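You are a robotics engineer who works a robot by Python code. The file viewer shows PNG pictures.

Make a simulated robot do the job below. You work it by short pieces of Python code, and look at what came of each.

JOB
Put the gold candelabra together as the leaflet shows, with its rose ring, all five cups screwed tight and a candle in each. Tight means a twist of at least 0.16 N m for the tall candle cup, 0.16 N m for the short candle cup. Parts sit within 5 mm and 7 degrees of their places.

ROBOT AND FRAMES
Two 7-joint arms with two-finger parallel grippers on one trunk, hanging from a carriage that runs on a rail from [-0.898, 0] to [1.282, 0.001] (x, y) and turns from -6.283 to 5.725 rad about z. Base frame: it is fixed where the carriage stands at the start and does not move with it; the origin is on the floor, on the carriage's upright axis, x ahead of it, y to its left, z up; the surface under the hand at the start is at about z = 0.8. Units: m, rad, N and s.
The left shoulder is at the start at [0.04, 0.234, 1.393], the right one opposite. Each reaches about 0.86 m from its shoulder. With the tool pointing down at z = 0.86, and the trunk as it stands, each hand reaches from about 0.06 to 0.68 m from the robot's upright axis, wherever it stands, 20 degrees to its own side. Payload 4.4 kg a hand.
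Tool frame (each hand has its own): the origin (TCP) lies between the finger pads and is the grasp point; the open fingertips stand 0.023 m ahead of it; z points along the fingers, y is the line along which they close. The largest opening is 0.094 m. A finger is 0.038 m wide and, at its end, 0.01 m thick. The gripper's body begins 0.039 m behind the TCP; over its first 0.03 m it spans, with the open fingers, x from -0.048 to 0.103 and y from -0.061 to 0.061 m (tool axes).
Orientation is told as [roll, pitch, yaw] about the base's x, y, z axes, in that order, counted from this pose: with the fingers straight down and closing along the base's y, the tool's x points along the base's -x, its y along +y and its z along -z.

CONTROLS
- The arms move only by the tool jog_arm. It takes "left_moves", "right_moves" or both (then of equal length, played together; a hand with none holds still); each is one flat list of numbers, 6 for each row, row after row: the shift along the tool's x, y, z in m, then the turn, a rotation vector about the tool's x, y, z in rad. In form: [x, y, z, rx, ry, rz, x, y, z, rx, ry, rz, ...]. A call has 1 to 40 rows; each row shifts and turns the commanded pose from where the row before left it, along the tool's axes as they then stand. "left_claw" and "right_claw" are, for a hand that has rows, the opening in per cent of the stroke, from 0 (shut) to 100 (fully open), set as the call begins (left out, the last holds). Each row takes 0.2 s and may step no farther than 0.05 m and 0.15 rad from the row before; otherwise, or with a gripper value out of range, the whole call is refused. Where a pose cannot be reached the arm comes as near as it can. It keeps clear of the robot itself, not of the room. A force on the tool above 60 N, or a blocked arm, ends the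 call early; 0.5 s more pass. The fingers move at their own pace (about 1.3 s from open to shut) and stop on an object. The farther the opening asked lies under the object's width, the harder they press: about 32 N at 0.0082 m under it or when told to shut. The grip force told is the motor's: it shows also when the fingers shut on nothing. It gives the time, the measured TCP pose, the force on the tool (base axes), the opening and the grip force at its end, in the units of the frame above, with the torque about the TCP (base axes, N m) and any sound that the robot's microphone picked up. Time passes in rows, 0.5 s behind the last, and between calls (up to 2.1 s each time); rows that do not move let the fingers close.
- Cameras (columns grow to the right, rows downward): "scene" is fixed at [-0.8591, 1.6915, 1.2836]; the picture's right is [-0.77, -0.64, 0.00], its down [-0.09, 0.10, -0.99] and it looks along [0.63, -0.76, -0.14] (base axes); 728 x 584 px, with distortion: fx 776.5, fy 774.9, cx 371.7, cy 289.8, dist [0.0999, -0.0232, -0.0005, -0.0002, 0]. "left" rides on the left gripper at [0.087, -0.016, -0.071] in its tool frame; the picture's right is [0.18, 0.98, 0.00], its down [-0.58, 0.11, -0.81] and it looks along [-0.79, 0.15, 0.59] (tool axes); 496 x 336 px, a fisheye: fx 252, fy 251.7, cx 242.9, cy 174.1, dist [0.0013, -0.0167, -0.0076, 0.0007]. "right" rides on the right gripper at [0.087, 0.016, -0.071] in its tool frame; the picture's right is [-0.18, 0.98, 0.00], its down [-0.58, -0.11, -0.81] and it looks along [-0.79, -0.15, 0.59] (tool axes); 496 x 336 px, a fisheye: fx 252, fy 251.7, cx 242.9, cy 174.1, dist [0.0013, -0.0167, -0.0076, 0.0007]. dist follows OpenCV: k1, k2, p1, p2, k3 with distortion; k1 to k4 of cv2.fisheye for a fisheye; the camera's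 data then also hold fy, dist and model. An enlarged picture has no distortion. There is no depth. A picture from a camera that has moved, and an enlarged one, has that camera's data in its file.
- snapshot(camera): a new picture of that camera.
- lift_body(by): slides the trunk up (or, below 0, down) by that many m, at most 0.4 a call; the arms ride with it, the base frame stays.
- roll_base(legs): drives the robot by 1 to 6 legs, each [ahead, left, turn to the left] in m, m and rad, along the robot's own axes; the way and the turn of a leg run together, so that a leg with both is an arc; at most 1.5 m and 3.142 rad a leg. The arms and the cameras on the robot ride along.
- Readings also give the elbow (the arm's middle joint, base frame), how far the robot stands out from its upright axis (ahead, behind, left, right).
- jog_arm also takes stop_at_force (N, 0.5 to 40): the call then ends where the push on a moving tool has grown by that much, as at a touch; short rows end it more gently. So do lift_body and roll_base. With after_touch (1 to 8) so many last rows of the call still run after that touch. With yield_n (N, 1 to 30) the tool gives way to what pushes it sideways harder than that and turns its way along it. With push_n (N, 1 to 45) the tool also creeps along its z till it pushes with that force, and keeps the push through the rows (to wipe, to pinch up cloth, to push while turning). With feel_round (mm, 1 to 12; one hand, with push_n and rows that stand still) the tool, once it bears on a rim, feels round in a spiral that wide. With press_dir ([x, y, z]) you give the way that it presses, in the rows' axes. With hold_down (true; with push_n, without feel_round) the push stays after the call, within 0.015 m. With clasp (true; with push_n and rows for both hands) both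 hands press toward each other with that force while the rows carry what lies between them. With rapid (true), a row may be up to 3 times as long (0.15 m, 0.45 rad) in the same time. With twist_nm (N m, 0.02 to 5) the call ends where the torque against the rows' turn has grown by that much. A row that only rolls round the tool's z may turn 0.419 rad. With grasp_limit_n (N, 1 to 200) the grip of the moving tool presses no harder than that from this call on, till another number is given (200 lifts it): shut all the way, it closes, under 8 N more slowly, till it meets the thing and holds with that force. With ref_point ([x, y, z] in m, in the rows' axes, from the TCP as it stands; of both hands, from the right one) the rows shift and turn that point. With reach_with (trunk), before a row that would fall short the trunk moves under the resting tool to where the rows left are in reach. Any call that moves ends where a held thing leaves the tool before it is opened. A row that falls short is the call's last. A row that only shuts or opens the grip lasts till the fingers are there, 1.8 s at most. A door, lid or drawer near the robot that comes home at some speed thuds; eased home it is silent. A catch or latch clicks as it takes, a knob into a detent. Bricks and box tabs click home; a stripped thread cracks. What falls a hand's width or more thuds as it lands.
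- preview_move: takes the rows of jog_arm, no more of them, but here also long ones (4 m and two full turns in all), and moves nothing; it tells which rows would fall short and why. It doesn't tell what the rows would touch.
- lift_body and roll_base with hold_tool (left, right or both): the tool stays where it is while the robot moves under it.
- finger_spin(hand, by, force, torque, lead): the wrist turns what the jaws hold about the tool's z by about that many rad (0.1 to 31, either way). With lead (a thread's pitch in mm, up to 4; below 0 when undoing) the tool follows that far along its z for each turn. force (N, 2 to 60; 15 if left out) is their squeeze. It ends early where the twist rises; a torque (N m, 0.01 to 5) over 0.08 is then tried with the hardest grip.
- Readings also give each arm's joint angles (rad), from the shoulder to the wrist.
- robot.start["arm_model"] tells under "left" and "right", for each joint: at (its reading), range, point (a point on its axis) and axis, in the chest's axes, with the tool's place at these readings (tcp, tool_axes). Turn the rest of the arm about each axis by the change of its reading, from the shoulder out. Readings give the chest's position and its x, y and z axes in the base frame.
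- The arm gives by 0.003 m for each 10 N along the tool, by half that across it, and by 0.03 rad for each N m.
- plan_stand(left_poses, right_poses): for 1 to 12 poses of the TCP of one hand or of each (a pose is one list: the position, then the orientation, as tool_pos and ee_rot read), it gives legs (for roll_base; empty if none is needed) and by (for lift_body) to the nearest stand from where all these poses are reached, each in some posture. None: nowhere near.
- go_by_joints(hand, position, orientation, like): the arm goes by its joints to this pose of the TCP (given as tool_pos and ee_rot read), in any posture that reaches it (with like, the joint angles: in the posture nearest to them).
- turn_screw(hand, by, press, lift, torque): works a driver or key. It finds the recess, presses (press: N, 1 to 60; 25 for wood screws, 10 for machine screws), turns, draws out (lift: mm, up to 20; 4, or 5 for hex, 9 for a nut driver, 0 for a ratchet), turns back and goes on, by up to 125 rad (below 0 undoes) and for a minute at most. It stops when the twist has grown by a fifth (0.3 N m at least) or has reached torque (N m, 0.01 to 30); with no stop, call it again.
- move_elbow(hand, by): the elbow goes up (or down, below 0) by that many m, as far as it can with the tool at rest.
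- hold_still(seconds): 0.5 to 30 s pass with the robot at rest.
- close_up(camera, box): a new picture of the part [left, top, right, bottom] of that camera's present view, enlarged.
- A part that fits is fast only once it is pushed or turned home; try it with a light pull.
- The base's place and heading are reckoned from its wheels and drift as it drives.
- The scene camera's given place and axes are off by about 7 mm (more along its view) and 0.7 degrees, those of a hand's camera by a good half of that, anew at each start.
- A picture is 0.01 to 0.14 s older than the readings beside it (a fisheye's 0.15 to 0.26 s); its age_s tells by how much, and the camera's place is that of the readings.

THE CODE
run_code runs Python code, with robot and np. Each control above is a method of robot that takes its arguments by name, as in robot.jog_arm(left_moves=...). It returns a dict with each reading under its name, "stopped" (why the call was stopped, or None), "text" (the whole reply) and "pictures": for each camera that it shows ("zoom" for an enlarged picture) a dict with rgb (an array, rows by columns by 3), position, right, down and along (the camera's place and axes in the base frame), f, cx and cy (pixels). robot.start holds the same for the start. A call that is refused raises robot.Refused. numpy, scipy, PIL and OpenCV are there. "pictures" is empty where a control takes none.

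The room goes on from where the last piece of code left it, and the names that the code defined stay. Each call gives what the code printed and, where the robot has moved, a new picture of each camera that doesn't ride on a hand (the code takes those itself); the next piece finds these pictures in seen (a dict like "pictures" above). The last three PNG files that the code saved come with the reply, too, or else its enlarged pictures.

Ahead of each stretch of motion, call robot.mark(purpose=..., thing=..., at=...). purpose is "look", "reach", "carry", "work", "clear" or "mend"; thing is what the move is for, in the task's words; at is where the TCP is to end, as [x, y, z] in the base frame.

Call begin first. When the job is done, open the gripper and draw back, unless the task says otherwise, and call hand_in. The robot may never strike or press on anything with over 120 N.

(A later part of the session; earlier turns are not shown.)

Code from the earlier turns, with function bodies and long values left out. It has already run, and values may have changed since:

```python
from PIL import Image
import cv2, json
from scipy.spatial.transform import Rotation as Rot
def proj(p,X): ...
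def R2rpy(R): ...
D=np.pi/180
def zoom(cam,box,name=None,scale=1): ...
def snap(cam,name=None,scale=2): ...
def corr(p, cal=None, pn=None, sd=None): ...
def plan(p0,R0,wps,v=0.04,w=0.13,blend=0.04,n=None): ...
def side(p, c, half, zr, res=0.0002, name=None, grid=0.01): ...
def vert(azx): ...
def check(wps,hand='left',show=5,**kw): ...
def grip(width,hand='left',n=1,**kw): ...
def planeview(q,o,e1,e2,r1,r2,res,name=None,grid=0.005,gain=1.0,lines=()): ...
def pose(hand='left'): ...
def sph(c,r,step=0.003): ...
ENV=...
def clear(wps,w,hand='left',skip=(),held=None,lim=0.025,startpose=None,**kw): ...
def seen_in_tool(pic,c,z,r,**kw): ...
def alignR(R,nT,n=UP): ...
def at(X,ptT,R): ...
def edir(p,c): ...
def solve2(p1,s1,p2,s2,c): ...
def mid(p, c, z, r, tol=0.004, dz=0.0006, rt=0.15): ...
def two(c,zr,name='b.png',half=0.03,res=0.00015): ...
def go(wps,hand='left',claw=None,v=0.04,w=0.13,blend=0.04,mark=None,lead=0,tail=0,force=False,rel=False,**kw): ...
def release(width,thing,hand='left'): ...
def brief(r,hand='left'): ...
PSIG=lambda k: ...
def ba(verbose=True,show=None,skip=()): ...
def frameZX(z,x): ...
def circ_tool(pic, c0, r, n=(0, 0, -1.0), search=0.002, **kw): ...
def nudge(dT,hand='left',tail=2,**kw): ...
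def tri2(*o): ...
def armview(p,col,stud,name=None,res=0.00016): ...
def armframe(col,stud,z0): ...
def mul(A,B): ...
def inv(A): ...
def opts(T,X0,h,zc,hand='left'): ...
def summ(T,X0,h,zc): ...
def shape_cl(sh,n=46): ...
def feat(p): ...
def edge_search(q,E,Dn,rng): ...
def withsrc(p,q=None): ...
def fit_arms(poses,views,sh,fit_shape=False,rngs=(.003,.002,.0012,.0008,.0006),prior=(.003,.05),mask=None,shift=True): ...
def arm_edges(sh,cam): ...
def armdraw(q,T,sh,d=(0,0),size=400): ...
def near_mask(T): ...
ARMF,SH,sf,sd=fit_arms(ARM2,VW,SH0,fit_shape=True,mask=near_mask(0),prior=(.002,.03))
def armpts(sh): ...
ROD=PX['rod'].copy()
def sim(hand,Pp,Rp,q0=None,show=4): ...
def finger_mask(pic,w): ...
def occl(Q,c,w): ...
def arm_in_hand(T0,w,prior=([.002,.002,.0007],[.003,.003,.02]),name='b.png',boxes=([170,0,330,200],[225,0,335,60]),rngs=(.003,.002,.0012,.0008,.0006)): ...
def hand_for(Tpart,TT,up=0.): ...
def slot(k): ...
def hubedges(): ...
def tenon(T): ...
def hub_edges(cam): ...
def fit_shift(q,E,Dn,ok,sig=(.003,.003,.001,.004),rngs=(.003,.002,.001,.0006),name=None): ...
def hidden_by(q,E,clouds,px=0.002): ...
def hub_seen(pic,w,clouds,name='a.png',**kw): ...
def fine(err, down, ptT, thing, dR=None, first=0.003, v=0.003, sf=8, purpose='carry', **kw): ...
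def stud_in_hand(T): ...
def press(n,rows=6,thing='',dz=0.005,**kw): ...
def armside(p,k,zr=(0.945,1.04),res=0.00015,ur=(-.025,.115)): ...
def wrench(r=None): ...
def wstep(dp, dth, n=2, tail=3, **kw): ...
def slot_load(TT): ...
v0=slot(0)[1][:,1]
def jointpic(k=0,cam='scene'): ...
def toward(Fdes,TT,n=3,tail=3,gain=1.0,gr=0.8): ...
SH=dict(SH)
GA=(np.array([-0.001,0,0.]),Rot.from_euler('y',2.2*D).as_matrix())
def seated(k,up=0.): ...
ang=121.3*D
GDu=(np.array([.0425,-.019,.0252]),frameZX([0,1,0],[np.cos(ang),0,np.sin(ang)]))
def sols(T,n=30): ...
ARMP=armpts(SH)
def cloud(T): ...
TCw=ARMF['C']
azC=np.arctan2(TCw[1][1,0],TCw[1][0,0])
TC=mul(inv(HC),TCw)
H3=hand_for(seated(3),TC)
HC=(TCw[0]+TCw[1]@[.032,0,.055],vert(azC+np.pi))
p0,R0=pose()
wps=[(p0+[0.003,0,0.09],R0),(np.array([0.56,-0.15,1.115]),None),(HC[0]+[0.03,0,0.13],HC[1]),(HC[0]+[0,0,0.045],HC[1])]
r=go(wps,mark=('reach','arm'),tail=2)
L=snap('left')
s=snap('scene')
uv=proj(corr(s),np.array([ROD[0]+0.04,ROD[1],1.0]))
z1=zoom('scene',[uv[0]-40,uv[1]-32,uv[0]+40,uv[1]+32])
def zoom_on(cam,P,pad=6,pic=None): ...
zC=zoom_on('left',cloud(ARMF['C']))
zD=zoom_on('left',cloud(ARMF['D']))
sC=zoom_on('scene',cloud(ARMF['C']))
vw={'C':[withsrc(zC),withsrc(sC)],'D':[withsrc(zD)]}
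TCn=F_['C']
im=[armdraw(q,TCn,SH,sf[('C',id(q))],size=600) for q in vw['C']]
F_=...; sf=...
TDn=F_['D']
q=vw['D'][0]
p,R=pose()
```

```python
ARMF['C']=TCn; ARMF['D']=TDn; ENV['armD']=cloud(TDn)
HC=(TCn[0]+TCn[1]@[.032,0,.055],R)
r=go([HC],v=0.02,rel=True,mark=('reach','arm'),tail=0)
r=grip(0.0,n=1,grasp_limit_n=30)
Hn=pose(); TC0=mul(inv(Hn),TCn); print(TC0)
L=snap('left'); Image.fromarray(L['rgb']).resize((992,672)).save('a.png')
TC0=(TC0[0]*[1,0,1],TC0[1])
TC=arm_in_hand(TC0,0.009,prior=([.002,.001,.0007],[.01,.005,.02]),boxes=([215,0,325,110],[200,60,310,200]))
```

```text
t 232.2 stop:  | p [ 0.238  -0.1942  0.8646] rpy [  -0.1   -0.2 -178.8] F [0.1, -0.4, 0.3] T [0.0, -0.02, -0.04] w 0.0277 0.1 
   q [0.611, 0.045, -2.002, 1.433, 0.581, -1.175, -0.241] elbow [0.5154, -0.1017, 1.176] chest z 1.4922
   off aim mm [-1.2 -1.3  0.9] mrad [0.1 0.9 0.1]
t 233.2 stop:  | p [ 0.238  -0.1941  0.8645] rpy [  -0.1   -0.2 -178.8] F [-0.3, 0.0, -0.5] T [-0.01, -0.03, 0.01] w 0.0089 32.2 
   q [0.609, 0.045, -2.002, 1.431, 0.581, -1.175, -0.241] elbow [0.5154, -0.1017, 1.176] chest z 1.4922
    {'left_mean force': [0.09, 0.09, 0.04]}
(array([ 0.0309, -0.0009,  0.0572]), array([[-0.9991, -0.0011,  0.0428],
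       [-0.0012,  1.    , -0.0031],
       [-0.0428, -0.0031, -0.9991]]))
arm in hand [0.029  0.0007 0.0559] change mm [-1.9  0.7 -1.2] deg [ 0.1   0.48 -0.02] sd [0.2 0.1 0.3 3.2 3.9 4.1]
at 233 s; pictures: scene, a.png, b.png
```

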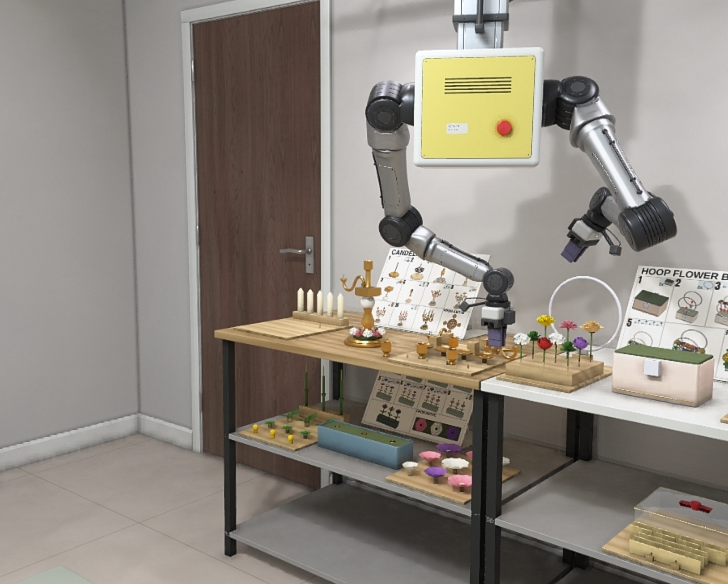

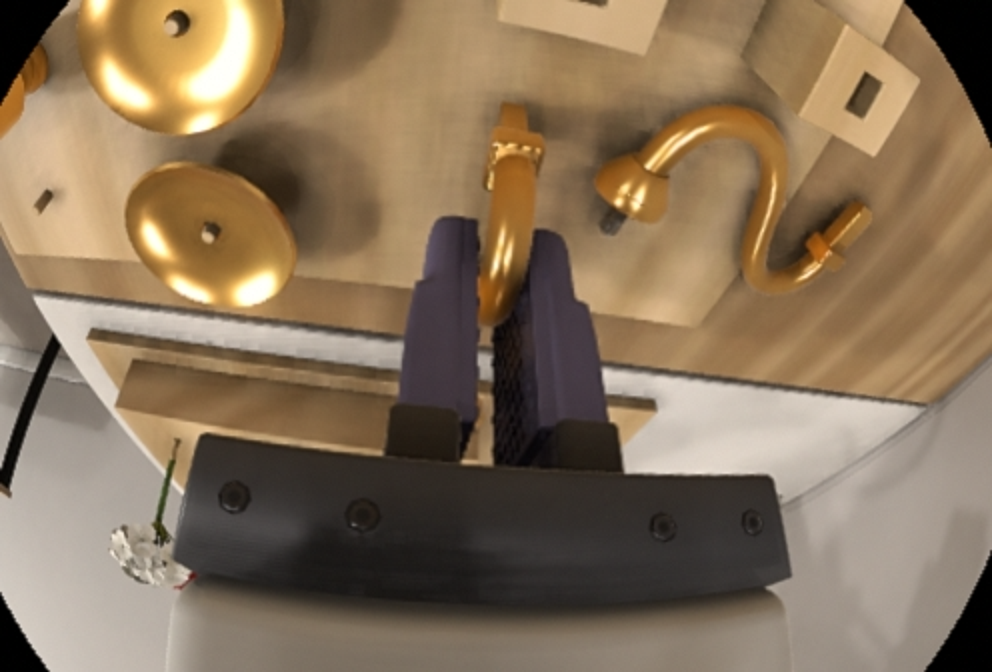

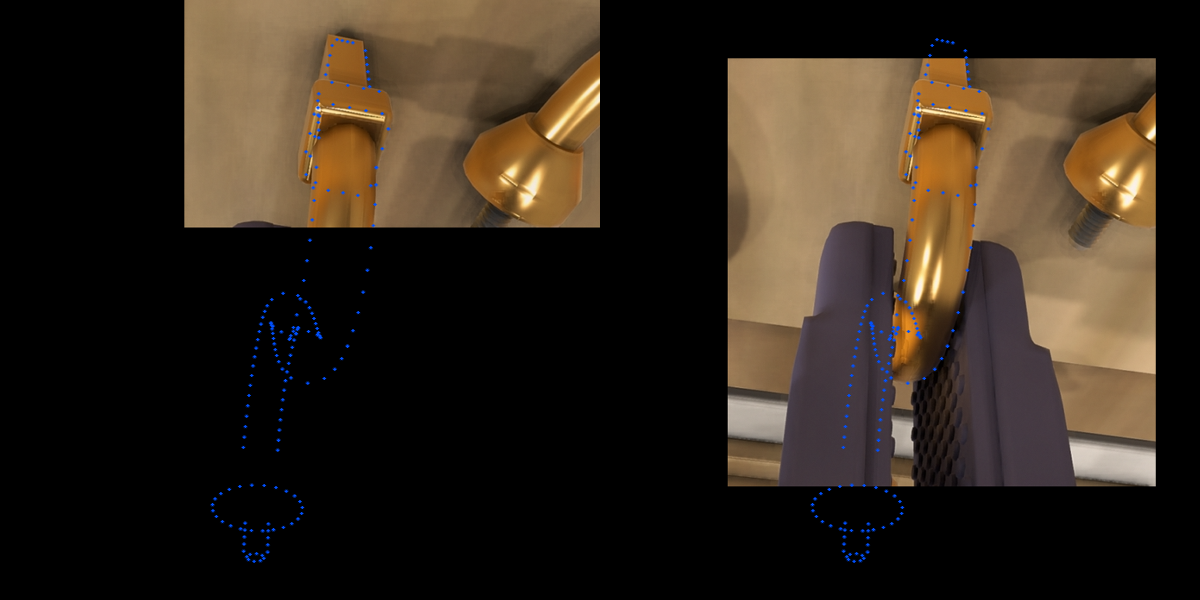

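```python
sp=0.0428; TC=(np.array([0.030,0.0,0.0565]),np.array([[-np.sqrt(1-sp*sp),0,sp],[0,1,0],[-sp,0,-np.sqrt(1-sp*sp)]]))
ENV.pop('armC'); heldC=ARMP@TC[1].T+TC[0]
H3=hand_for(seated(3,0.028),TC); u3=slot(3)[1][:,0]; p0,R0=pose()
wps=[(p0+[0,0,0.06],R0),(np.array([0.42,-0.21,1.03]),None),(H3[0]+0.035*u3+[-0.03,0,0.018],H3[1]),(H3[0]+0.012*u3+[0,0,0.008],H3[1]),(H3[0],H3[1])]
check(wps); clear(wps,0.009,held=heldC); print(H3[0])
```

```text
0 [ 0.238  -0.1941  0.8645] [ 0.61  0.04 -2.    1.42  0.58 -1.17 -0.24] 0.0 elbow [ 0.514 -0.103  1.177]
5 [ 0.321  -0.2013  0.9726] [ 0.74  0.31 -1.85  1.87  0.64 -1.4   0.04] 0.0 elbow [ 0.616 -0.086  1.215]
10 [ 0.4923 -0.2138  1.039 ] [ 0.8   0.72 -1.59  2.05  0.81 -1.39  0.32] 0.0 elbow [0.724 0.002 1.281]
15 [ 0.6608 -0.1944  1.0436] [ 0.79  1.01 -1.44  1.89  1.   -1.21  0.35] 0.0 elbow [0.766 0.085 1.337]
16 [ 0.6618 -0.1862  1.0381] [ 0.78  1.02 -1.45  1.89  0.98 -1.2   0.35] 0.0 elbow [0.766 0.091 1.337]
forearm clearance (0.093, 'tall', 4)
16 every row is in reach
clear(mm) of 69: {'held/tall': (4.0, '', 68), 'held/hub': (6.2, '', 68), 'held/rod': (12.4, '', 68), 'held/armA': (12.7, '', 68), 'tall': (15.7, 'f+', 68), 'armD': (19.8, 'f+', 0), 'held/armD': (20.9, '', 0)}
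[ 0.6618 -0.1862  1.0381]
at 233 s; pictures: scene
```

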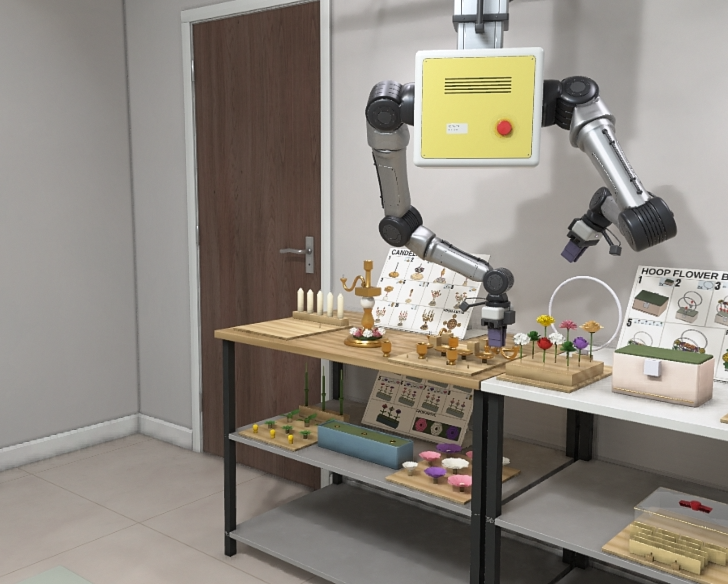

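```python
wps[-1]=(H3[0]+0.001*u3,H3[1])
r=go(wps,v=0.036,mark=('carry','arm'),tail=2)
def pegviews(k,TT,zr=(0.966,1.016),half=0.025,res=0.0001,name='a.png',cams=('scene','right')):
    T=slot(k); c=np.r_[T[0][:2],0.98]; Tw=mul(mul(pose(),TT),GA); ims=[]; pics=[]
    for cam in cams:
        s0=snap(cam); e=edir(s0,c); P=np.array([np.r_[c[:2],z]+s*(half+0.02)*e for z in (0.945,1.04) for s in(-1,1)]); q=zoom_on(cam,P,2,s0); pics.append(q)
        im=side(q,c,half,zr,res=res,grid=0.005); qq=corr(q); d=c[:2]-qq['position'][:2]; d/=np.linalg.norm(d); n=np.r_[d,0]; e=np.array([d[1],-d[0],0])
        def px(P):
            V=P-qq['position']; X=qq['position']+V*(((c-qq['position'])@n)/(V@n))[:,None]; return np.stack([((X-c)@e+half)/res,(zr[1]-X[:,2])/res],1)
        for L_,col in [(a,(0,255,0)) for a,_ in hubedges()]+[(a,(255,0,255)) for a in tenon(Tw)]:
            for a,b in zip(L_[:-1],L_[1:]):
                for x in px(a+np.linspace(0,1,max(3,int(np.linalg.norm(b-a)/0.0012)))[:,None]*(b-a)): cv2.circle(im,(int(x[0]*16),int(x[1]*16)),10,col,-1,cv2.LINE_AA,4)
        ims.append(im); print(cam,'right is',np.round(e,3))
    Image.fromarray(np.hstack(ims)).save(name); print('peg by model rel. slot mm',np.round((Tw[0]-T[0])*1000,1),np.round(Rot.from_matrix(T[1].T@Tw[1]).as_rotvec()/D,2)); return pics
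PV=pegviews(3,TC)
Image.fromarray(np.hstack([cv2.resize(PV[0]['rgb'],None,fx=1,fy=1)[:496],np.rot90(PV[1]['rgb'],2)[:496]])).save('b.png')
L=snap('left'); Image.fromarray(L['rgb']).resize((992,672)).save('c.png')
```

```text
t 237.1 stop:  | p [ 0.6624 -0.1875  1.0353] rpy [ -0.2   0.2 -95.3] F [1.0, -0.3, -0.4] T [0.02, -0.02, 0.01] w 0.0088 32.0 
   q [0.773, 1.014, -1.438, 1.883, 0.984, -1.196, 0.342] elbow [0.7678, 0.0942, 1.3319] chest z 1.4914
    {'left_mean force': [0.22, -0.19, -1.08]}
   off aim mm [ 0.7 -0.3 -2.8] mrad [-0.5  3.1  2. ]
scene right is [-0.771 -0.637  0.   ]
right right is [ 0.202 -0.979  0.   ]
peg by model rel. slot mm [ 0.3 -1.4 25.2] [-0.18 -0.04  0.11]
at 237 s; pictures: scene, a.png, b.png, c.png
```

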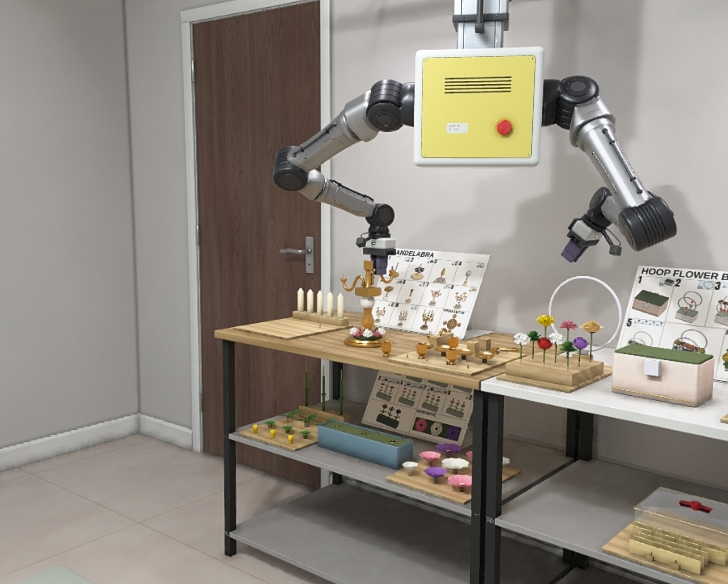

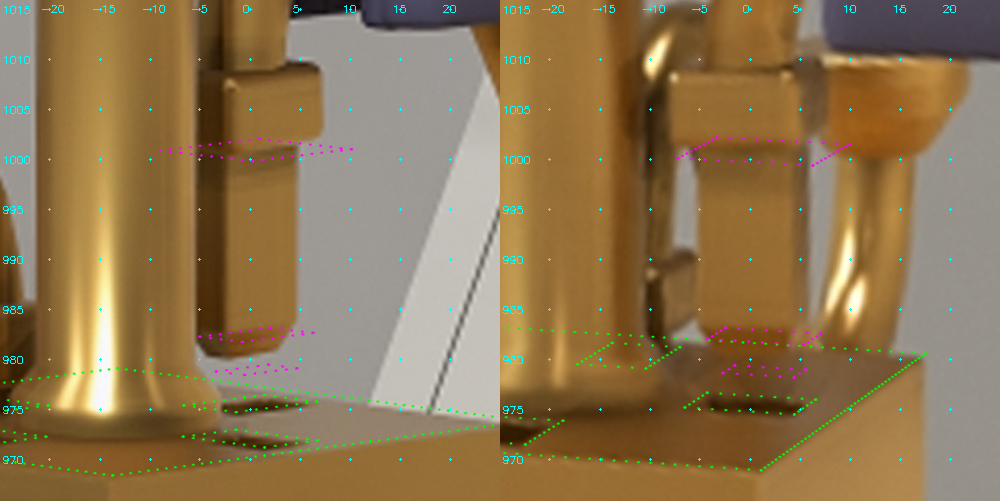

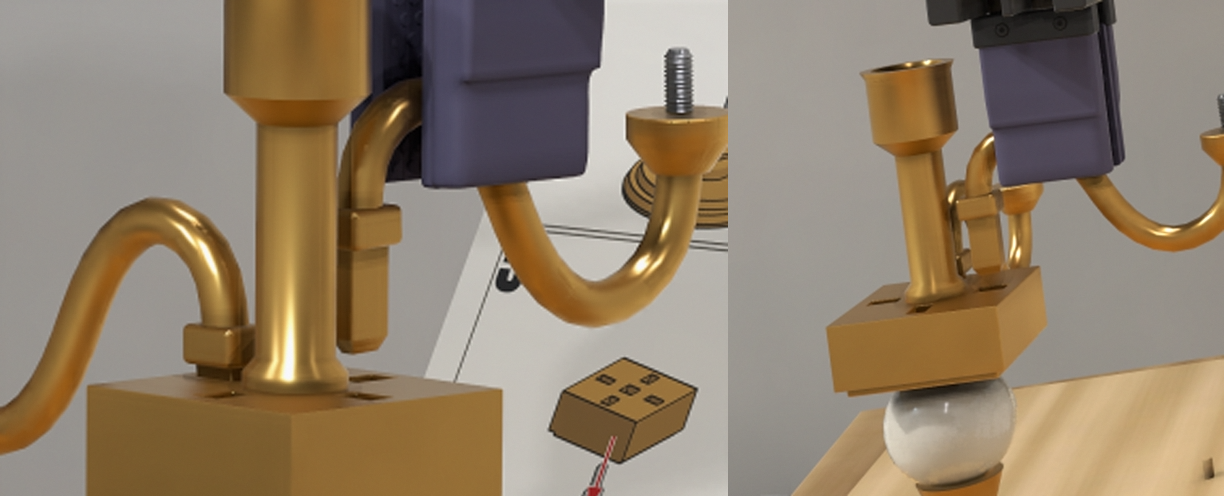

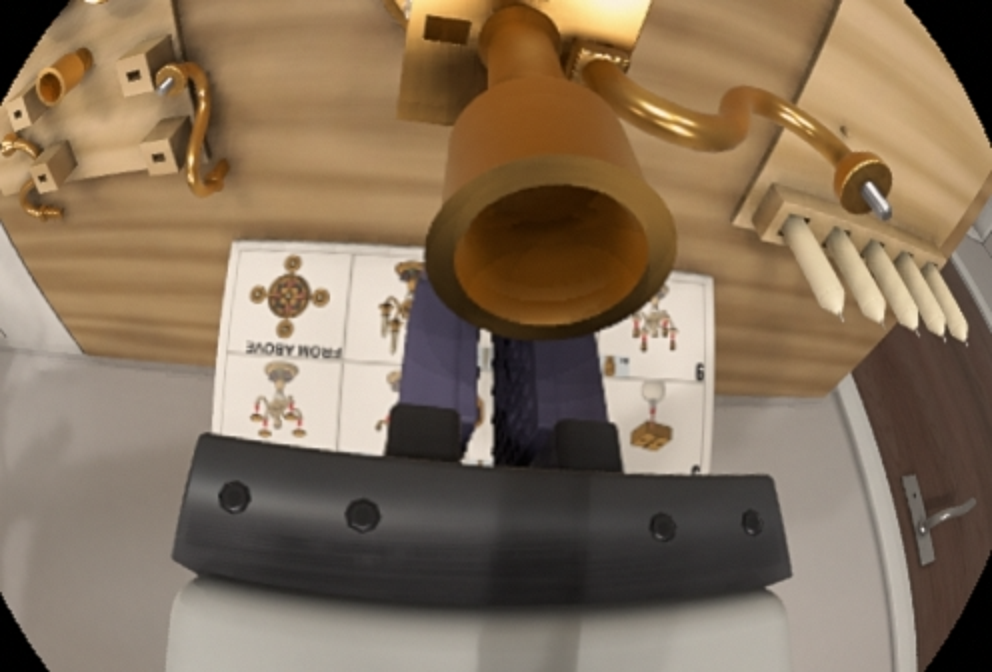

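```python
r=fine(np.array([0.0006,0.0002]),0.030,TC[0],'arm',first=0.002,v=0.004,sf=10,tail=1)
PV=pegviews(3,TC)
```

```text
t 240.0 stop: stopped in row 11 (left hand): the force on the tool changed by as much as was asked; the commanded pose now lies on the row's line, as far along as the tool got | p [ 0.6616 -0.1866  1.0086] rpy [ -0.2   0.6 -95.2] F [-0.6, -0.4, -0.5] T [-0.02, 0.02, 0.02] w 0.0088 31.6 
   q [0.742, 0.976, -1.447, 1.813, 0.963, -1.159, 0.328] elbow [0.7609, 0.0881, 1.3199] chest z 1.4913
   off aim mm [-0.2  1.2  3.3] mrad [5.9 2.  3.9]
scene right is [-0.771 -0.637  0.   ]
right right is [ 0.202 -0.979  0.   ]
peg by model rel. slot mm [-0.5 -0.  -1.3] [-0.21  0.31  0.26]
at 240 s; pictures: scene, a.png
```

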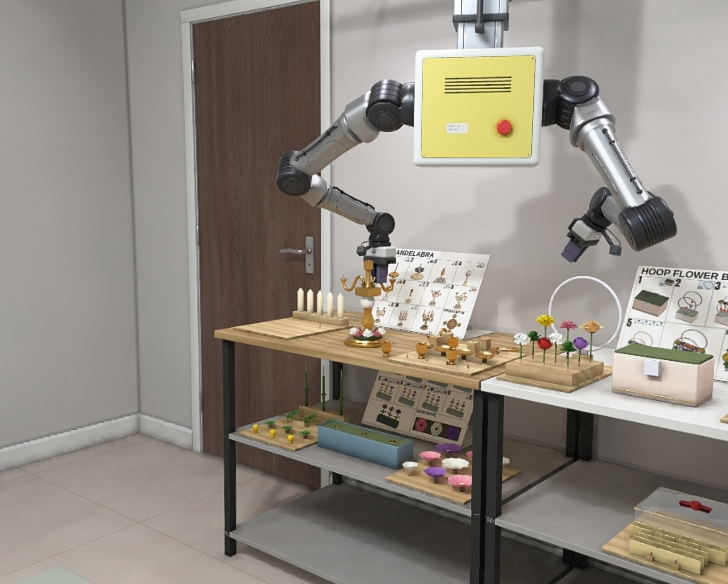

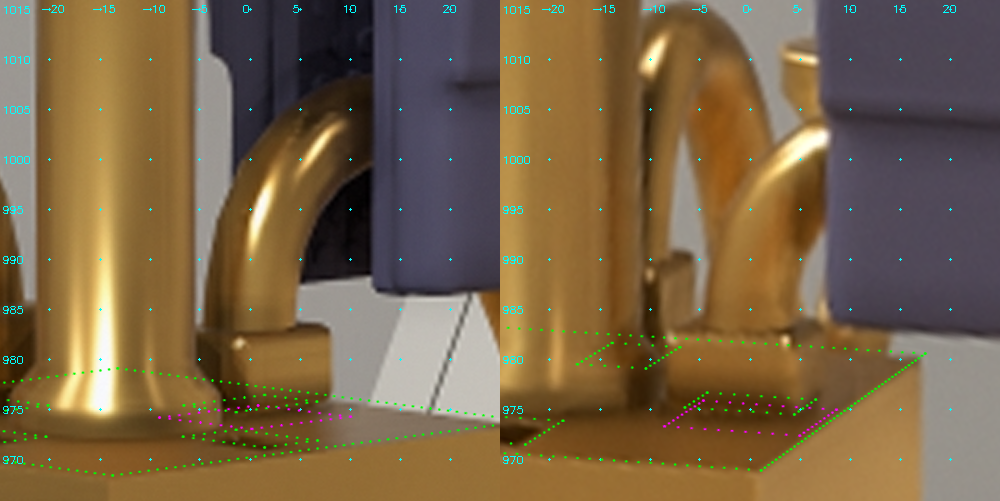

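```python
ENV['armC']=cloud(seated(3)); ENV['armA']=cloud(seated(0,0.002))
p0,R0=pose(); u0=slot(0)[1][:,0]; wA=0.02
PA=np.r_[ROD[:2],1.040]+u0*(0.028+0.0104+wA/2)
wps=[(p0+[0,0,0.036]+0.004*u3,R0),(np.r_[PA[0]-0.004,p0[1]-0.003,1.046],R0),(PA,R0)]
clear(wps+[(PA-[0,0,0.011],R0)],wA,blend=0.025)
release(wA,'arm')
r=go(wps,v=0.025,blend=0.025,mark=('mend','arm'),tail=1)
J0=jointpic(); Image.fromarray(armside(J0,0,zr=(0.965,1.03),res=0.0001,ur=(-.015,.06))).save('a.png')
```

```text
clear(mm) of 20: {'armA': (-2.7, 'f-', 19), 'armC': (5.2, 'f+', 3), 'tall': (8.5, 'f-', 17), 'hub': (10.5, 'f+', 0)}
t 241.0 stop:  | p [ 0.6616 -0.1865  1.0086] rpy [ -0.2   0.6 -95.2] F [0.1, 0.1, 0.5] T [0.03, 0.02, -0.03] w 0.0199 0.0 
   q [0.742, 0.976, -1.447, 1.813, 0.963, -1.159, 0.328] elbow [0.7595, 0.0868, 1.3207] chest z 1.4914
    {'left_mean force': [0.08, -0.11, -0.15]}
t 242.8 stop:  | p [ 0.7149 -0.1422  1.0414] rpy [ -0.3   0.4 -95.2] F [0.2, 0.2, 0.2] T [0.01, -0.01, 0.0] w 0.0199 0.1 
   q [0.74, 1.155, -1.408, 1.871, 1.051, -1.117, 0.199] elbow [0.7731, 0.1351, 1.3632] chest z 1.4914
   off aim mm [ 0.1 -1.4  1.4] mrad [-2.1  1.7 -0.7]
at 243 s; pictures: scene, a.png
```

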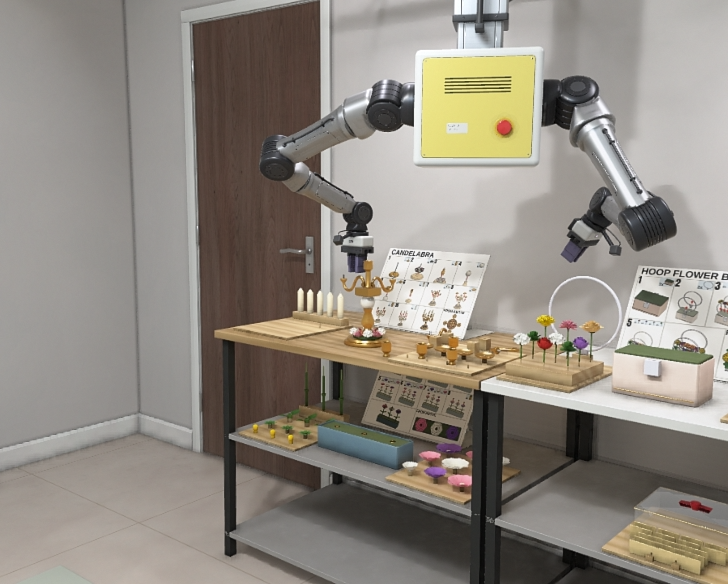

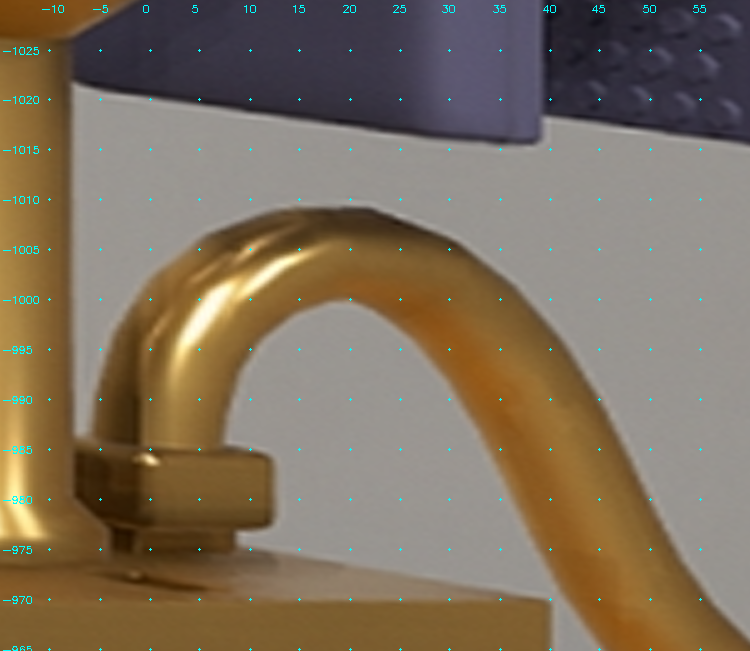

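```python
p0,R0=pose()
r=go([(p0-[0,0,0.017],R0)],v=0.004,rel=True,mark=('mend','arm'),stop_at_force=10,tail=1)
J1=jointpic(); Image.fromarray(armside(J1,0,zr=(0.965,1.03),res=0.0001,ur=(-.015,.06))).save('a.png')
```

```text
t 244.8 stop: stopped in row 7 (left hand): the force on the tool changed by as much as was asked; the commanded pose now lies on the row's line, as far along as the tool got | p [ 0.7143 -0.1421  1.0298] rpy [ -0.3   0.6 -95.2] F [-0.2, 0.9, 2.4] T [-0.01, 0.04, 0.01] w 0.02 0.3 
   q [0.724, 1.14, -1.412, 1.843, 1.042, -1.1, 0.194] elbow [0.7726, 0.1332, 1.3561] chest z 1.4913
   off aim mm [-0.6  0.1  5.5] mrad [2.6 0.2 0.6]
at 245 s; pictures: scene, a.png
```

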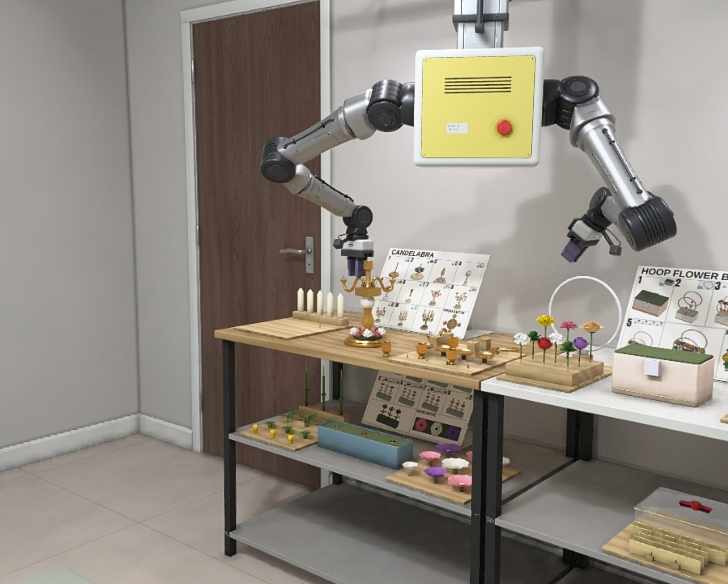

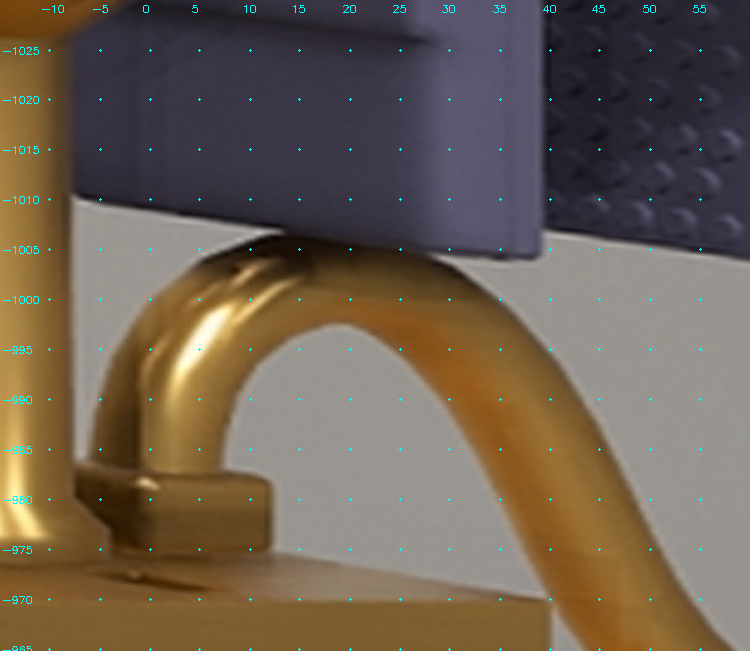

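```python
ENV['armA']=cloud(seated(0))
TD=ARMF['D']; HD=mul(TD,GDu); print(TD,HD[0],R2rpy(HD[1])/D)
Cw=shape_cl(SH)[0]@TD[1].T+TD[0]; print('tube centre z',np.round(Cw[::4,2],4))
for w in (0.010,0.026):
    K=np.array([[sx*.019,sy*(w/2+a),.023] for sy in(-1,1) for a in (0,.0104) for sx in(-1,1)])@HD[1].T+HD[0]
    print(w); print(np.round(np.c_[K,(K-TD[0])@TD[1][:,[0,2]]],4))
p0,R0=pose(); HDh=(HD[0]-0.045*HD[1][:,2],HD[1])
wps=[(p0+[0.003,0,0.07],R0),(np.array([0.55,-0.19,1.115]),None),(HDh[0]+[0.04,0.02,0.08],HD[1]),HDh]
check(wps,show=3); clear(wps,0.026); clear([HD],0.026,startpose=HDh)
```

```text
(array([ 0.2775, -0.3258,  0.8048]), array([[ 0.1814, -0.0658, -0.9812],
       [ 0.9761,  0.1333,  0.1715],
       [ 0.1195, -0.9889,  0.0884]])) [ 0.2618 -0.2825  0.8309] [ 8.5136  0.7696 21.1355]
tube centre z [0.8077 0.8093 0.8111 0.8121 0.8124 0.8122 0.8119 0.8121 0.8128 0.8142 0.8157 0.8172]
0.01
[[ 0.2797 -0.2772  0.8072  0.0481  0.0064]
 [ 0.2443 -0.2909  0.8077  0.0284  0.0388]
 [ 0.2834 -0.2868  0.8057  0.0392  0.001 ]
 [ 0.248  -0.3005  0.8062  0.0195  0.0334]
 [ 0.2762 -0.2679  0.8087  0.0566  0.0116]
 [ 0.2407 -0.2816  0.8092  0.0369  0.044 ]
 [ 0.2725 -0.2583  0.8102  0.0655  0.017 ]
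 [ 0.2371 -0.272   0.8107  0.0458  0.0494]]
0.026
[[ 0.2826 -0.2846  0.806   0.0413  0.0022]
 [ 0.2471 -0.2983  0.8065  0.0215  0.0347]
 [ 0.2863 -0.2942  0.8045  0.0324 -0.0032]
 [ 0.2508 -0.3079  0.805   0.0126  0.0293]
 [ 0.2734 -0.2606  0.8099  0.0635  0.0157]
 [ 0.2379 -0.2743  0.8104  0.0437  0.0482]
 [ 0.2697 -0.251   0.8114  0.0724  0.0211]
 [ 0.2342 -0.2647  0.8119  0.0526  0.0536]]
0 [ 0.7143 -0.1421  1.0298] [ 0.72  1.14 -1.41  1.84  1.04 -1.1   0.2 ] 0.0 elbow [0.771 0.133 1.356]
3 [ 0.7028 -0.1462  1.097 ] [ 0.8   1.21 -1.37  2.01  1.1  -1.24  0.3 ] 0.0 elbow [0.779 0.144 1.383]
6 [ 0.6214 -0.1696  1.1085] [ 0.78  1.06 -1.35  2.14  1.02 -1.42  0.91] 0.0 elbow [0.771 0.103 1.348]
9 [ 0.5386 -0.1938  1.1048] [ 0.74  0.85 -1.33  2.18  0.95 -1.59  1.47] 0.0 elbow [0.744 0.047 1.296]
12 [ 0.4656 -0.217   1.0601] [ 0.64  0.62 -1.34  2.06  0.84 -1.66  1.91] 0.0 elbow [0.69  0.006 1.236]
15 [ 0.3933 -0.2401  1.0131] [ 0.52  0.41 -1.32  1.87  0.72 -1.67  2.28] 0.0 elbow [ 0.62  -0.02   1.187]
18 [ 0.3219 -0.2632  0.9651] [ 0.42  0.2  -1.29  1.63  0.59 -1.63  2.6 ] 0.0 elbow [ 0.541 -0.036  1.154]
21 [ 0.269  -0.2864  0.884 ] [ 0.38 -0.   -1.31  1.22  0.51 -1.4   2.6 ] 0.0 elbow [ 0.468 -0.061  1.147]
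22 [ 0.2647 -0.2885  0.8754] [ 0.38 -0.03 -1.32  1.17  0.51 -1.38  2.59] 0.0 elbow [ 0.461 -0.065  1.147]
forearm clearance (0.093, 'tall', 0)
22 every row is in reach
clear(mm) of 81: {'armA': (0.1, 'f-', 0), 'tall': (5.3, 'f-', 0), 'armC': (22.5, 'f-', 0)}
clear(mm) of 9: {'table': (5.5, '', 8), 'armD': (5.7, 'f-', 8)}
at 245 s; pictures: scene
```

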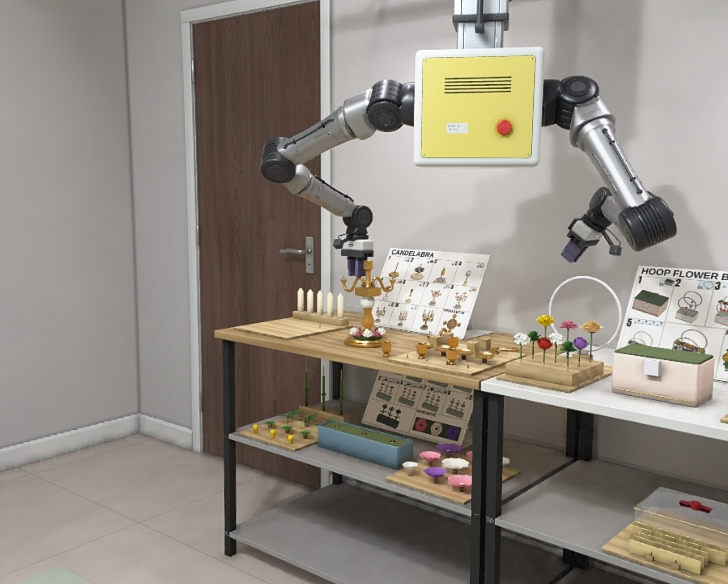

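```python
def graspD(TD,ztip=0.8082):
    c=TD[0]+TD[1]@[.0425,0,.0252]; t=TD[1]@[np.cos(ang),0,np.sin(ang)]; return np.r_[c[:2],ztip+0.023],vert(np.arctan2(t[1],t[0]))
HD=graspD(TD); HDh=(HD[0]+[0,0,0.045],HD[1]); TDt=mul(inv(HD),TD); heldD=ARMP@TDt[1].T+TDt[0]
wpsD=[(p0+[0.003,0,0.07],R0),(np.array([0.55,-0.19,1.115]),None),(HDh[0]+[0.04,0.02,0.08],HD[1]),HDh]
check(wpsD,show=30); clear(wpsD,0.026); clear([HD],0.026,startpose=HDh)
H2=hand_for(seated(2,0.028),TDt); u2=slot(2)[1][:,0]; print(H2[0],H2[1])
w2=[(HD[0]+[0,0,0.07],HD[1]),(np.array([0.42,-0.17,1.03]),None),(H2[0]+0.05*u2+[0,0,0.02],H2[1]),(H2[0]+0.012*u2+[0,0,0.008],H2[1]),(H2[0],H2[1])]
rows,Pp,Rp=plan(HD[0],HD[1],w2); qq=sim('left',*plan(p0,R0,wpsD+[HD])[1:],show=0); sim('left',Pp,Rp,q0=qq,show=2)
clear(w2,0.01,held=heldD,startpose=HD,skip=('armD',))
clear([(H2[0]-[0,0,0.028],H2[1])],0.022,startpose=H2,skip=('armD',))
```

```text
0 [ 0.7143 -0.1421  1.0298] [ 0.72  1.14 -1.41  1.84  1.04 -1.1   0.2 ] 0.0 elbow [0.771 0.133 1.356]
22 [ 0.2605 -0.2799  0.8762] [ 0.32  0.   -1.33  1.26  0.32 -1.35  2.67] 0.0 elbow [ 0.46  -0.041  1.138]
forearm clearance (0.093, 'tall', 0)
22 every row is in reach
clear(mm) of 81: {'armA': (0.1, 'f-', 0), 'tall': (5.3, 'f-', 0), 'armC': (22.5, 'f-', 0)}
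clear(mm) of 9: {'armD': (5.4, 'f-', 8), 'table': (9.2, '', 8)}
[ 0.6049 -0.1114  1.0103] [[ 0.5498 -0.835   0.0216]
 [-0.0658 -0.069  -0.9954]
 [ 0.8327  0.5459 -0.0929]]
forearm clearance (0.089, 'hoop', 23)
0 [ 0.2605 -0.2799  0.8312] [ 0.31 -0.05 -1.33  1.05  0.31 -1.2   2.63] 0.0 elbow [ 0.44  -0.049  1.139]
2 [ 0.2606 -0.2799  0.8709] [ 0.32 -0.   -1.33  1.24  0.32 -1.34  2.66] 0.0 elbow [ 0.458 -0.041  1.138]
4 [ 0.2808 -0.2659  0.9174] [ 0.27  0.14 -1.26  1.54  0.32 -1.37  2.76] 0.0 elbow [ 0.499 -0.002  1.133]
6 [ 0.3116 -0.2448  0.9424] [ 0.18  0.3  -1.17  1.76  0.31 -1.23  2.86] 0.0 elbow [0.536 0.057 1.133]
8 [ 0.3424 -0.2235  0.9674] [ 0.06  0.45 -1.06  1.92  0.31 -1.04  2.97] 0.0 elbow [0.562 0.116 1.143]
10 [ 0.3733 -0.2022  0.9923] [-0.11  0.54 -0.89  2.03  0.33 -0.84  3.  ] 0.0 elbow [0.565 0.181 1.157]
12 [ 0.4046 -0.181   1.0163] [-0.3   0.59 -0.69  2.11  0.41 -0.61  3.  ] 0.0 elbow [0.556 0.239 1.176]
14 [ 0.4404 -0.1608  1.0289] [-0.44  0.64 -0.56  2.1   0.55 -0.34  3.  ] 0.0 elbow [0.555 0.279 1.199]
16 [ 0.4807 -0.1415  1.0301] [-0.49  0.73 -0.53  2.04  0.75 -0.01  3.  ] 0.0 elbow [0.575 0.297 1.223]
18 [ 0.5215 -0.1224  1.0302] [-0.44  0.87 -0.68  1.95  1.    0.39  3.  ] 0.0 elbow [0.62  0.292 1.249]
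20 [ 0.5688 -0.1081  1.0259] [ 0.51  1.04 -1.98  1.85  1.52  1.19  3.  ] 0.0 elbow [0.74  0.152 1.299]
22 [ 0.6049 -0.1114  1.0103] [ 0.55  1.07 -1.98  1.8   1.54  1.16  3.  ] 0.028 elbow [0.746 0.154 1.311]
forearm clearance (0.089, 'hoop', 0)
clear(mm) of 66: {'held/tall': (4.0, '', 65), 'held/hub': (6.2, '', 65), 'table': (9.2, '', 0), 'held/blk4': (11.6, '', 3), 'held/armC': (12.7, '', 65), 'held/rod': (13.4, '', 65), 'blk4': (25.0, 'f-', 0)}
clear(mm) of 7: {'hub': (8.2, 'f-', 6), 'tall': (24.0, 'f-', 6)}
at 245 s; pictures: scene
```

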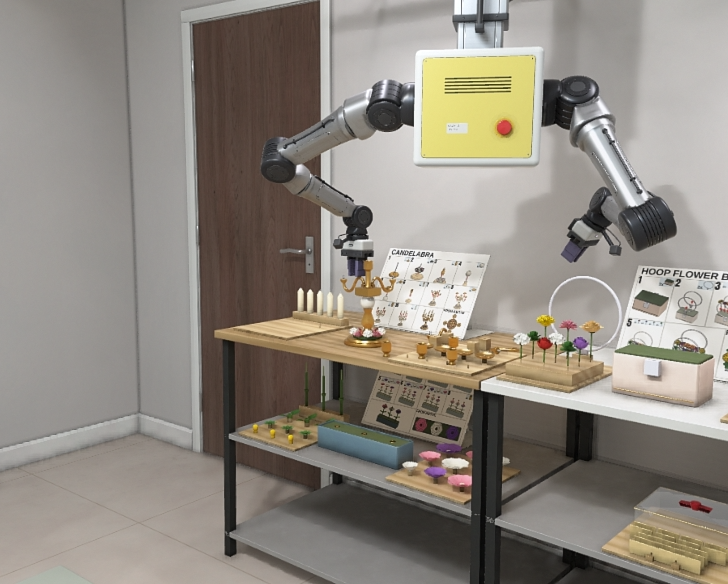

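```python
def graspD(TD,ztip=0.8082):
    c=TD[0]+TD[1]@[.0425,0,.0252]; t=-TD[1]@[np.cos(ang),0,np.sin(ang)]; return np.r_[c[:2],ztip+0.023],vert(np.arctan2(t[1],t[0]))
HD=graspD(TD); HDh=(HD[0]+[0,0,0.045],HD[1]); TDt=mul(inv(HD),TD); heldD=ARMP@TDt[1].T+TDt[0]
wpsD=[(p0+[0.003,0,0.07],R0),(np.array([0.55,-0.19,1.115]),None),(HDh[0]+[0.04,0.02,0.08],HD[1]),HDh]
check(wpsD,show=30); clear(wpsD,0.026); clear([HD],0.026,startpose=HDh)
H2=hand_for(seated(2,0.028),TDt); u2=slot(2)[1][:,0]; print(H2[0],H2[1])
w2=[(HD[0]+[0,0,0.07],HD[1]),(np.array([0.42,-0.17,1.03]),None),(H2[0]+0.05*u2+[0,0,0.02],H2[1]),(H2[0]+0.012*u2+[0,0,0.008],H2[1]),(H2[0],H2[1])]
rows,Pp,Rp=plan(HD[0],HD[1],w2); qq=sim('left',*plan(p0,R0,wpsD+[HD])[1:],show=0); sim('left',Pp,Rp,q0=qq,show=2)
clear(w2,0.01,held=heldD,startpose=HD,skip=('armD',),lim=0.05)
clear([(H2[0]-[0,0,0.028],H2[1])],0.022,startpose=H2,skip=('armD',),lim=0.06)
```

```text
0 [ 0.7143 -0.1421  1.0298] [ 0.72  1.14 -1.41  1.84  1.04 -1.1   0.2 ] 0.0 elbow [0.771 0.133 1.356]
18 [ 0.2605 -0.2799  0.8762] [ 0.62  0.01 -1.79  1.26  0.66 -1.19 -0.16] 0.0 elbow [ 0.504 -0.117  1.182]
forearm clearance (0.093, 'tall', 0)
18 every row is in reach
clear(mm) of 81: {'armA': (0.1, 'f-', 0), 'tall': (5.3, 'f-', 0), 'armC': (22.5, 'f-', 0)}
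clear(mm) of 9: {'armD': (5.4, 'f+', 8), 'table': (9.2, '', 8)}
[ 0.6049 -0.1114  1.0103] [[-0.5498  0.835   0.0216]
 [ 0.0658  0.069  -0.9954]
 [-0.8327 -0.5459 -0.0929]]
forearm clearance (0.089, 'hoop', 19)
0 [ 0.2605 -0.2799  0.8312] [ 0.57 -0.05 -1.8   1.05  0.65 -1.06 -0.23] 0.0 elbow [ 0.475 -0.111  1.173]
2 [ 0.2606 -0.2799  0.8709] [ 0.61  0.   -1.79  1.24  0.65 -1.18 -0.16] 0.0 elbow [ 0.502 -0.116  1.181]
4 [ 0.2808 -0.2659  0.9174] [ 0.63  0.17 -1.74  1.54  0.58 -1.19  0.  ] 0.0 elbow [ 0.559 -0.091  1.186]
6 [ 0.3116 -0.2448  0.9424] [ 0.58  0.36 -1.68  1.76  0.44 -1.06  0.17] 0.0 elbow [ 0.61  -0.037  1.187]
8 [ 0.3424 -0.2235  0.9674] [ 0.49  0.54 -1.59  1.92  0.28 -0.91  0.33] 0.0 elbow [0.646 0.027 1.193]
10 [ 0.3733 -0.2022  0.9923] [ 0.35  0.7  -1.47  2.03  0.1  -0.74  0.49] 0.0 elbow [0.665 0.095 1.203]
12 [ 0.4046 -0.181   1.0163] [ 0.14  0.82 -1.28  2.11 -0.11 -0.54  0.7 ] 0.0 elbow [0.668 0.164 1.217]
14 [ 0.4404 -0.1608  1.0289] [-0.16  0.86 -0.96  2.1  -0.35 -0.3   0.95] 0.0 elbow [0.643 0.235 1.227]
16 [ 0.4807 -0.1415  1.0301] [-0.49  0.73 -0.54  2.04 -0.49 -0.01  1.11] 0.0 elbow [0.577 0.297 1.224]
18 [ 0.5215 -0.1224  1.0302] [-0.64  0.56 -0.26  1.95 -0.44  0.25  1.13] 0.0 elbow [0.508 0.323 1.216]
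20 [ 0.5688 -0.1081  1.0259] [-0.66  0.46 -0.1   1.85 -0.33  0.43  1.17] 0.0 elbow [0.478 0.321 1.207]
22 [ 0.6049 -0.1114  1.0103] [-0.59  0.5  -0.09  1.74 -0.31  0.48  1.2 ] 0.0 elbow [0.5   0.307 1.2  ]
forearm clearance (0.089, 'hoop', 0)
clear(mm) of 66: {'held/tall': (4.0, '', 65), 'held/hub': (6.2, '', 65), 'table': (9.2, '', 0), 'held/blk4': (11.6, '', 3), 'held/armC': (12.7, '', 65), 'held/rod': (13.4, '', 65), 'blk4': (25.0, 'f+', 0), 'held/armA': (26.9, '', 65), 'hub': (29.5, 'f+', 65), 'tall': (29.6, 'f+', 65), 'held/ball': (31.8, '', 65), 'held/blk3': (32.9, '', 2), 'armC': (43.4, 'f+', 65), 'rod': (46.1, 'f+', 65)}
clear(mm) of 7: {'hub': (8.2, 'f+', 6), 'tall': (24.0, 'f+', 6), 'armC': (29.1, 'f+', 6), 'rod': (31.5, 'f+', 6), 'ball': (35.7, 'f+', 6), 'armA': (44.9, 'f+', 6), 'cup0': (56.8, 'cam', 6), 'vase': (59.6, 'f+', 6)}
at 245 s; pictures: scene
```

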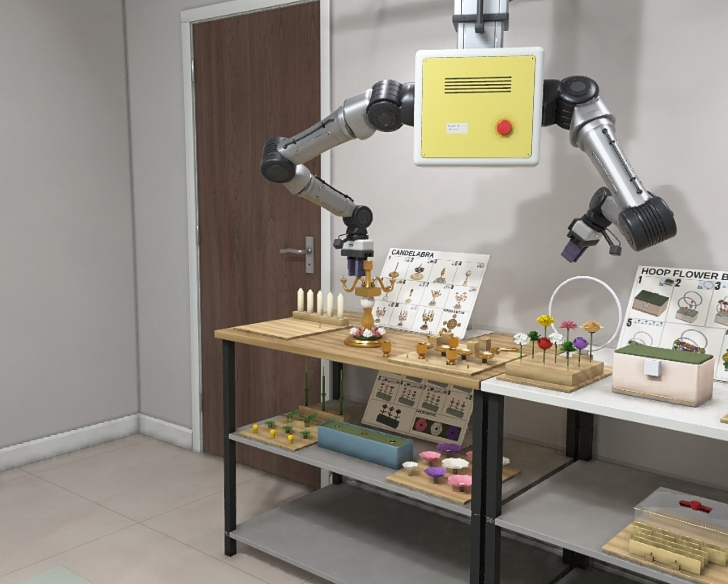

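```python
r=go(wpsD,claw=0.026,lead=0,mark=('reach','arm'),tail=2)
L=snap('left'); Image.fromarray(L['rgb']).resize((992,672)).save('a.png')
zD2=zoom_on('left',cloud(ARMF['D'])); sD=zoom_on('scene',cloud(ARMF['D']))
vwD=[withsrc(zD2),withsrc(sD)]
F_,_,sf,sd=fit_arms({'D':ARMF['D']},{'D':vwD},SH,mask=finger_mask(zD2,0.026),prior=([.003,.003,.002],[.03,.03,.02]))
TDn=F_['D']; print('D change',np.round((TDn[0]-ARMF['D'][0])*1000,1),np.round(Rot.from_matrix(ARMF['D'][1].T@TDn[1]).as_rotvec()/D,2),[np.round(a*1000,1) for a in sf.values()],np.round(sd[:6]*1000,1))
Image.fromarray(np.hstack([armdraw(q,TDn,SH,sf[('D',id(q))],size=600) for q in vwD])).save('b.png')
Image.fromarray(side(sD,pose()[0],0.05,(0.79,0.87),res=0.0001,grid=0.005)).save('c.png')
```

```text
t 248.8 stop:  | p [ 0.2599 -0.2786  0.8757] rpy [  -0.1    0.2 -159.1] F [-0.1, -0.1, -0.1] T [-0.01, -0.01, 0.0] w 0.0261 0.1 
   q [0.611, 0.007, -1.787, 1.267, 0.648, -1.197, -0.166] elbow [0.5043, -0.1123, 1.1819] chest z 1.4914
    {'left_mean force': [-0.16, -0.59, -0.38]}
   off aim mm [-0.6  1.4 -0.5] mrad [ 3.6 -3.  -4.8]
D change [-0.4 -0.5  0.6] [ 0.09 -0.11  0.46] [array([-0.1,  1.1]), array([-1.8, -0.2])] [0.5 0.6 0.4 1.7 1.  0.8]
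at 249 s; pictures: scene, a.png, b.png, c.png
```

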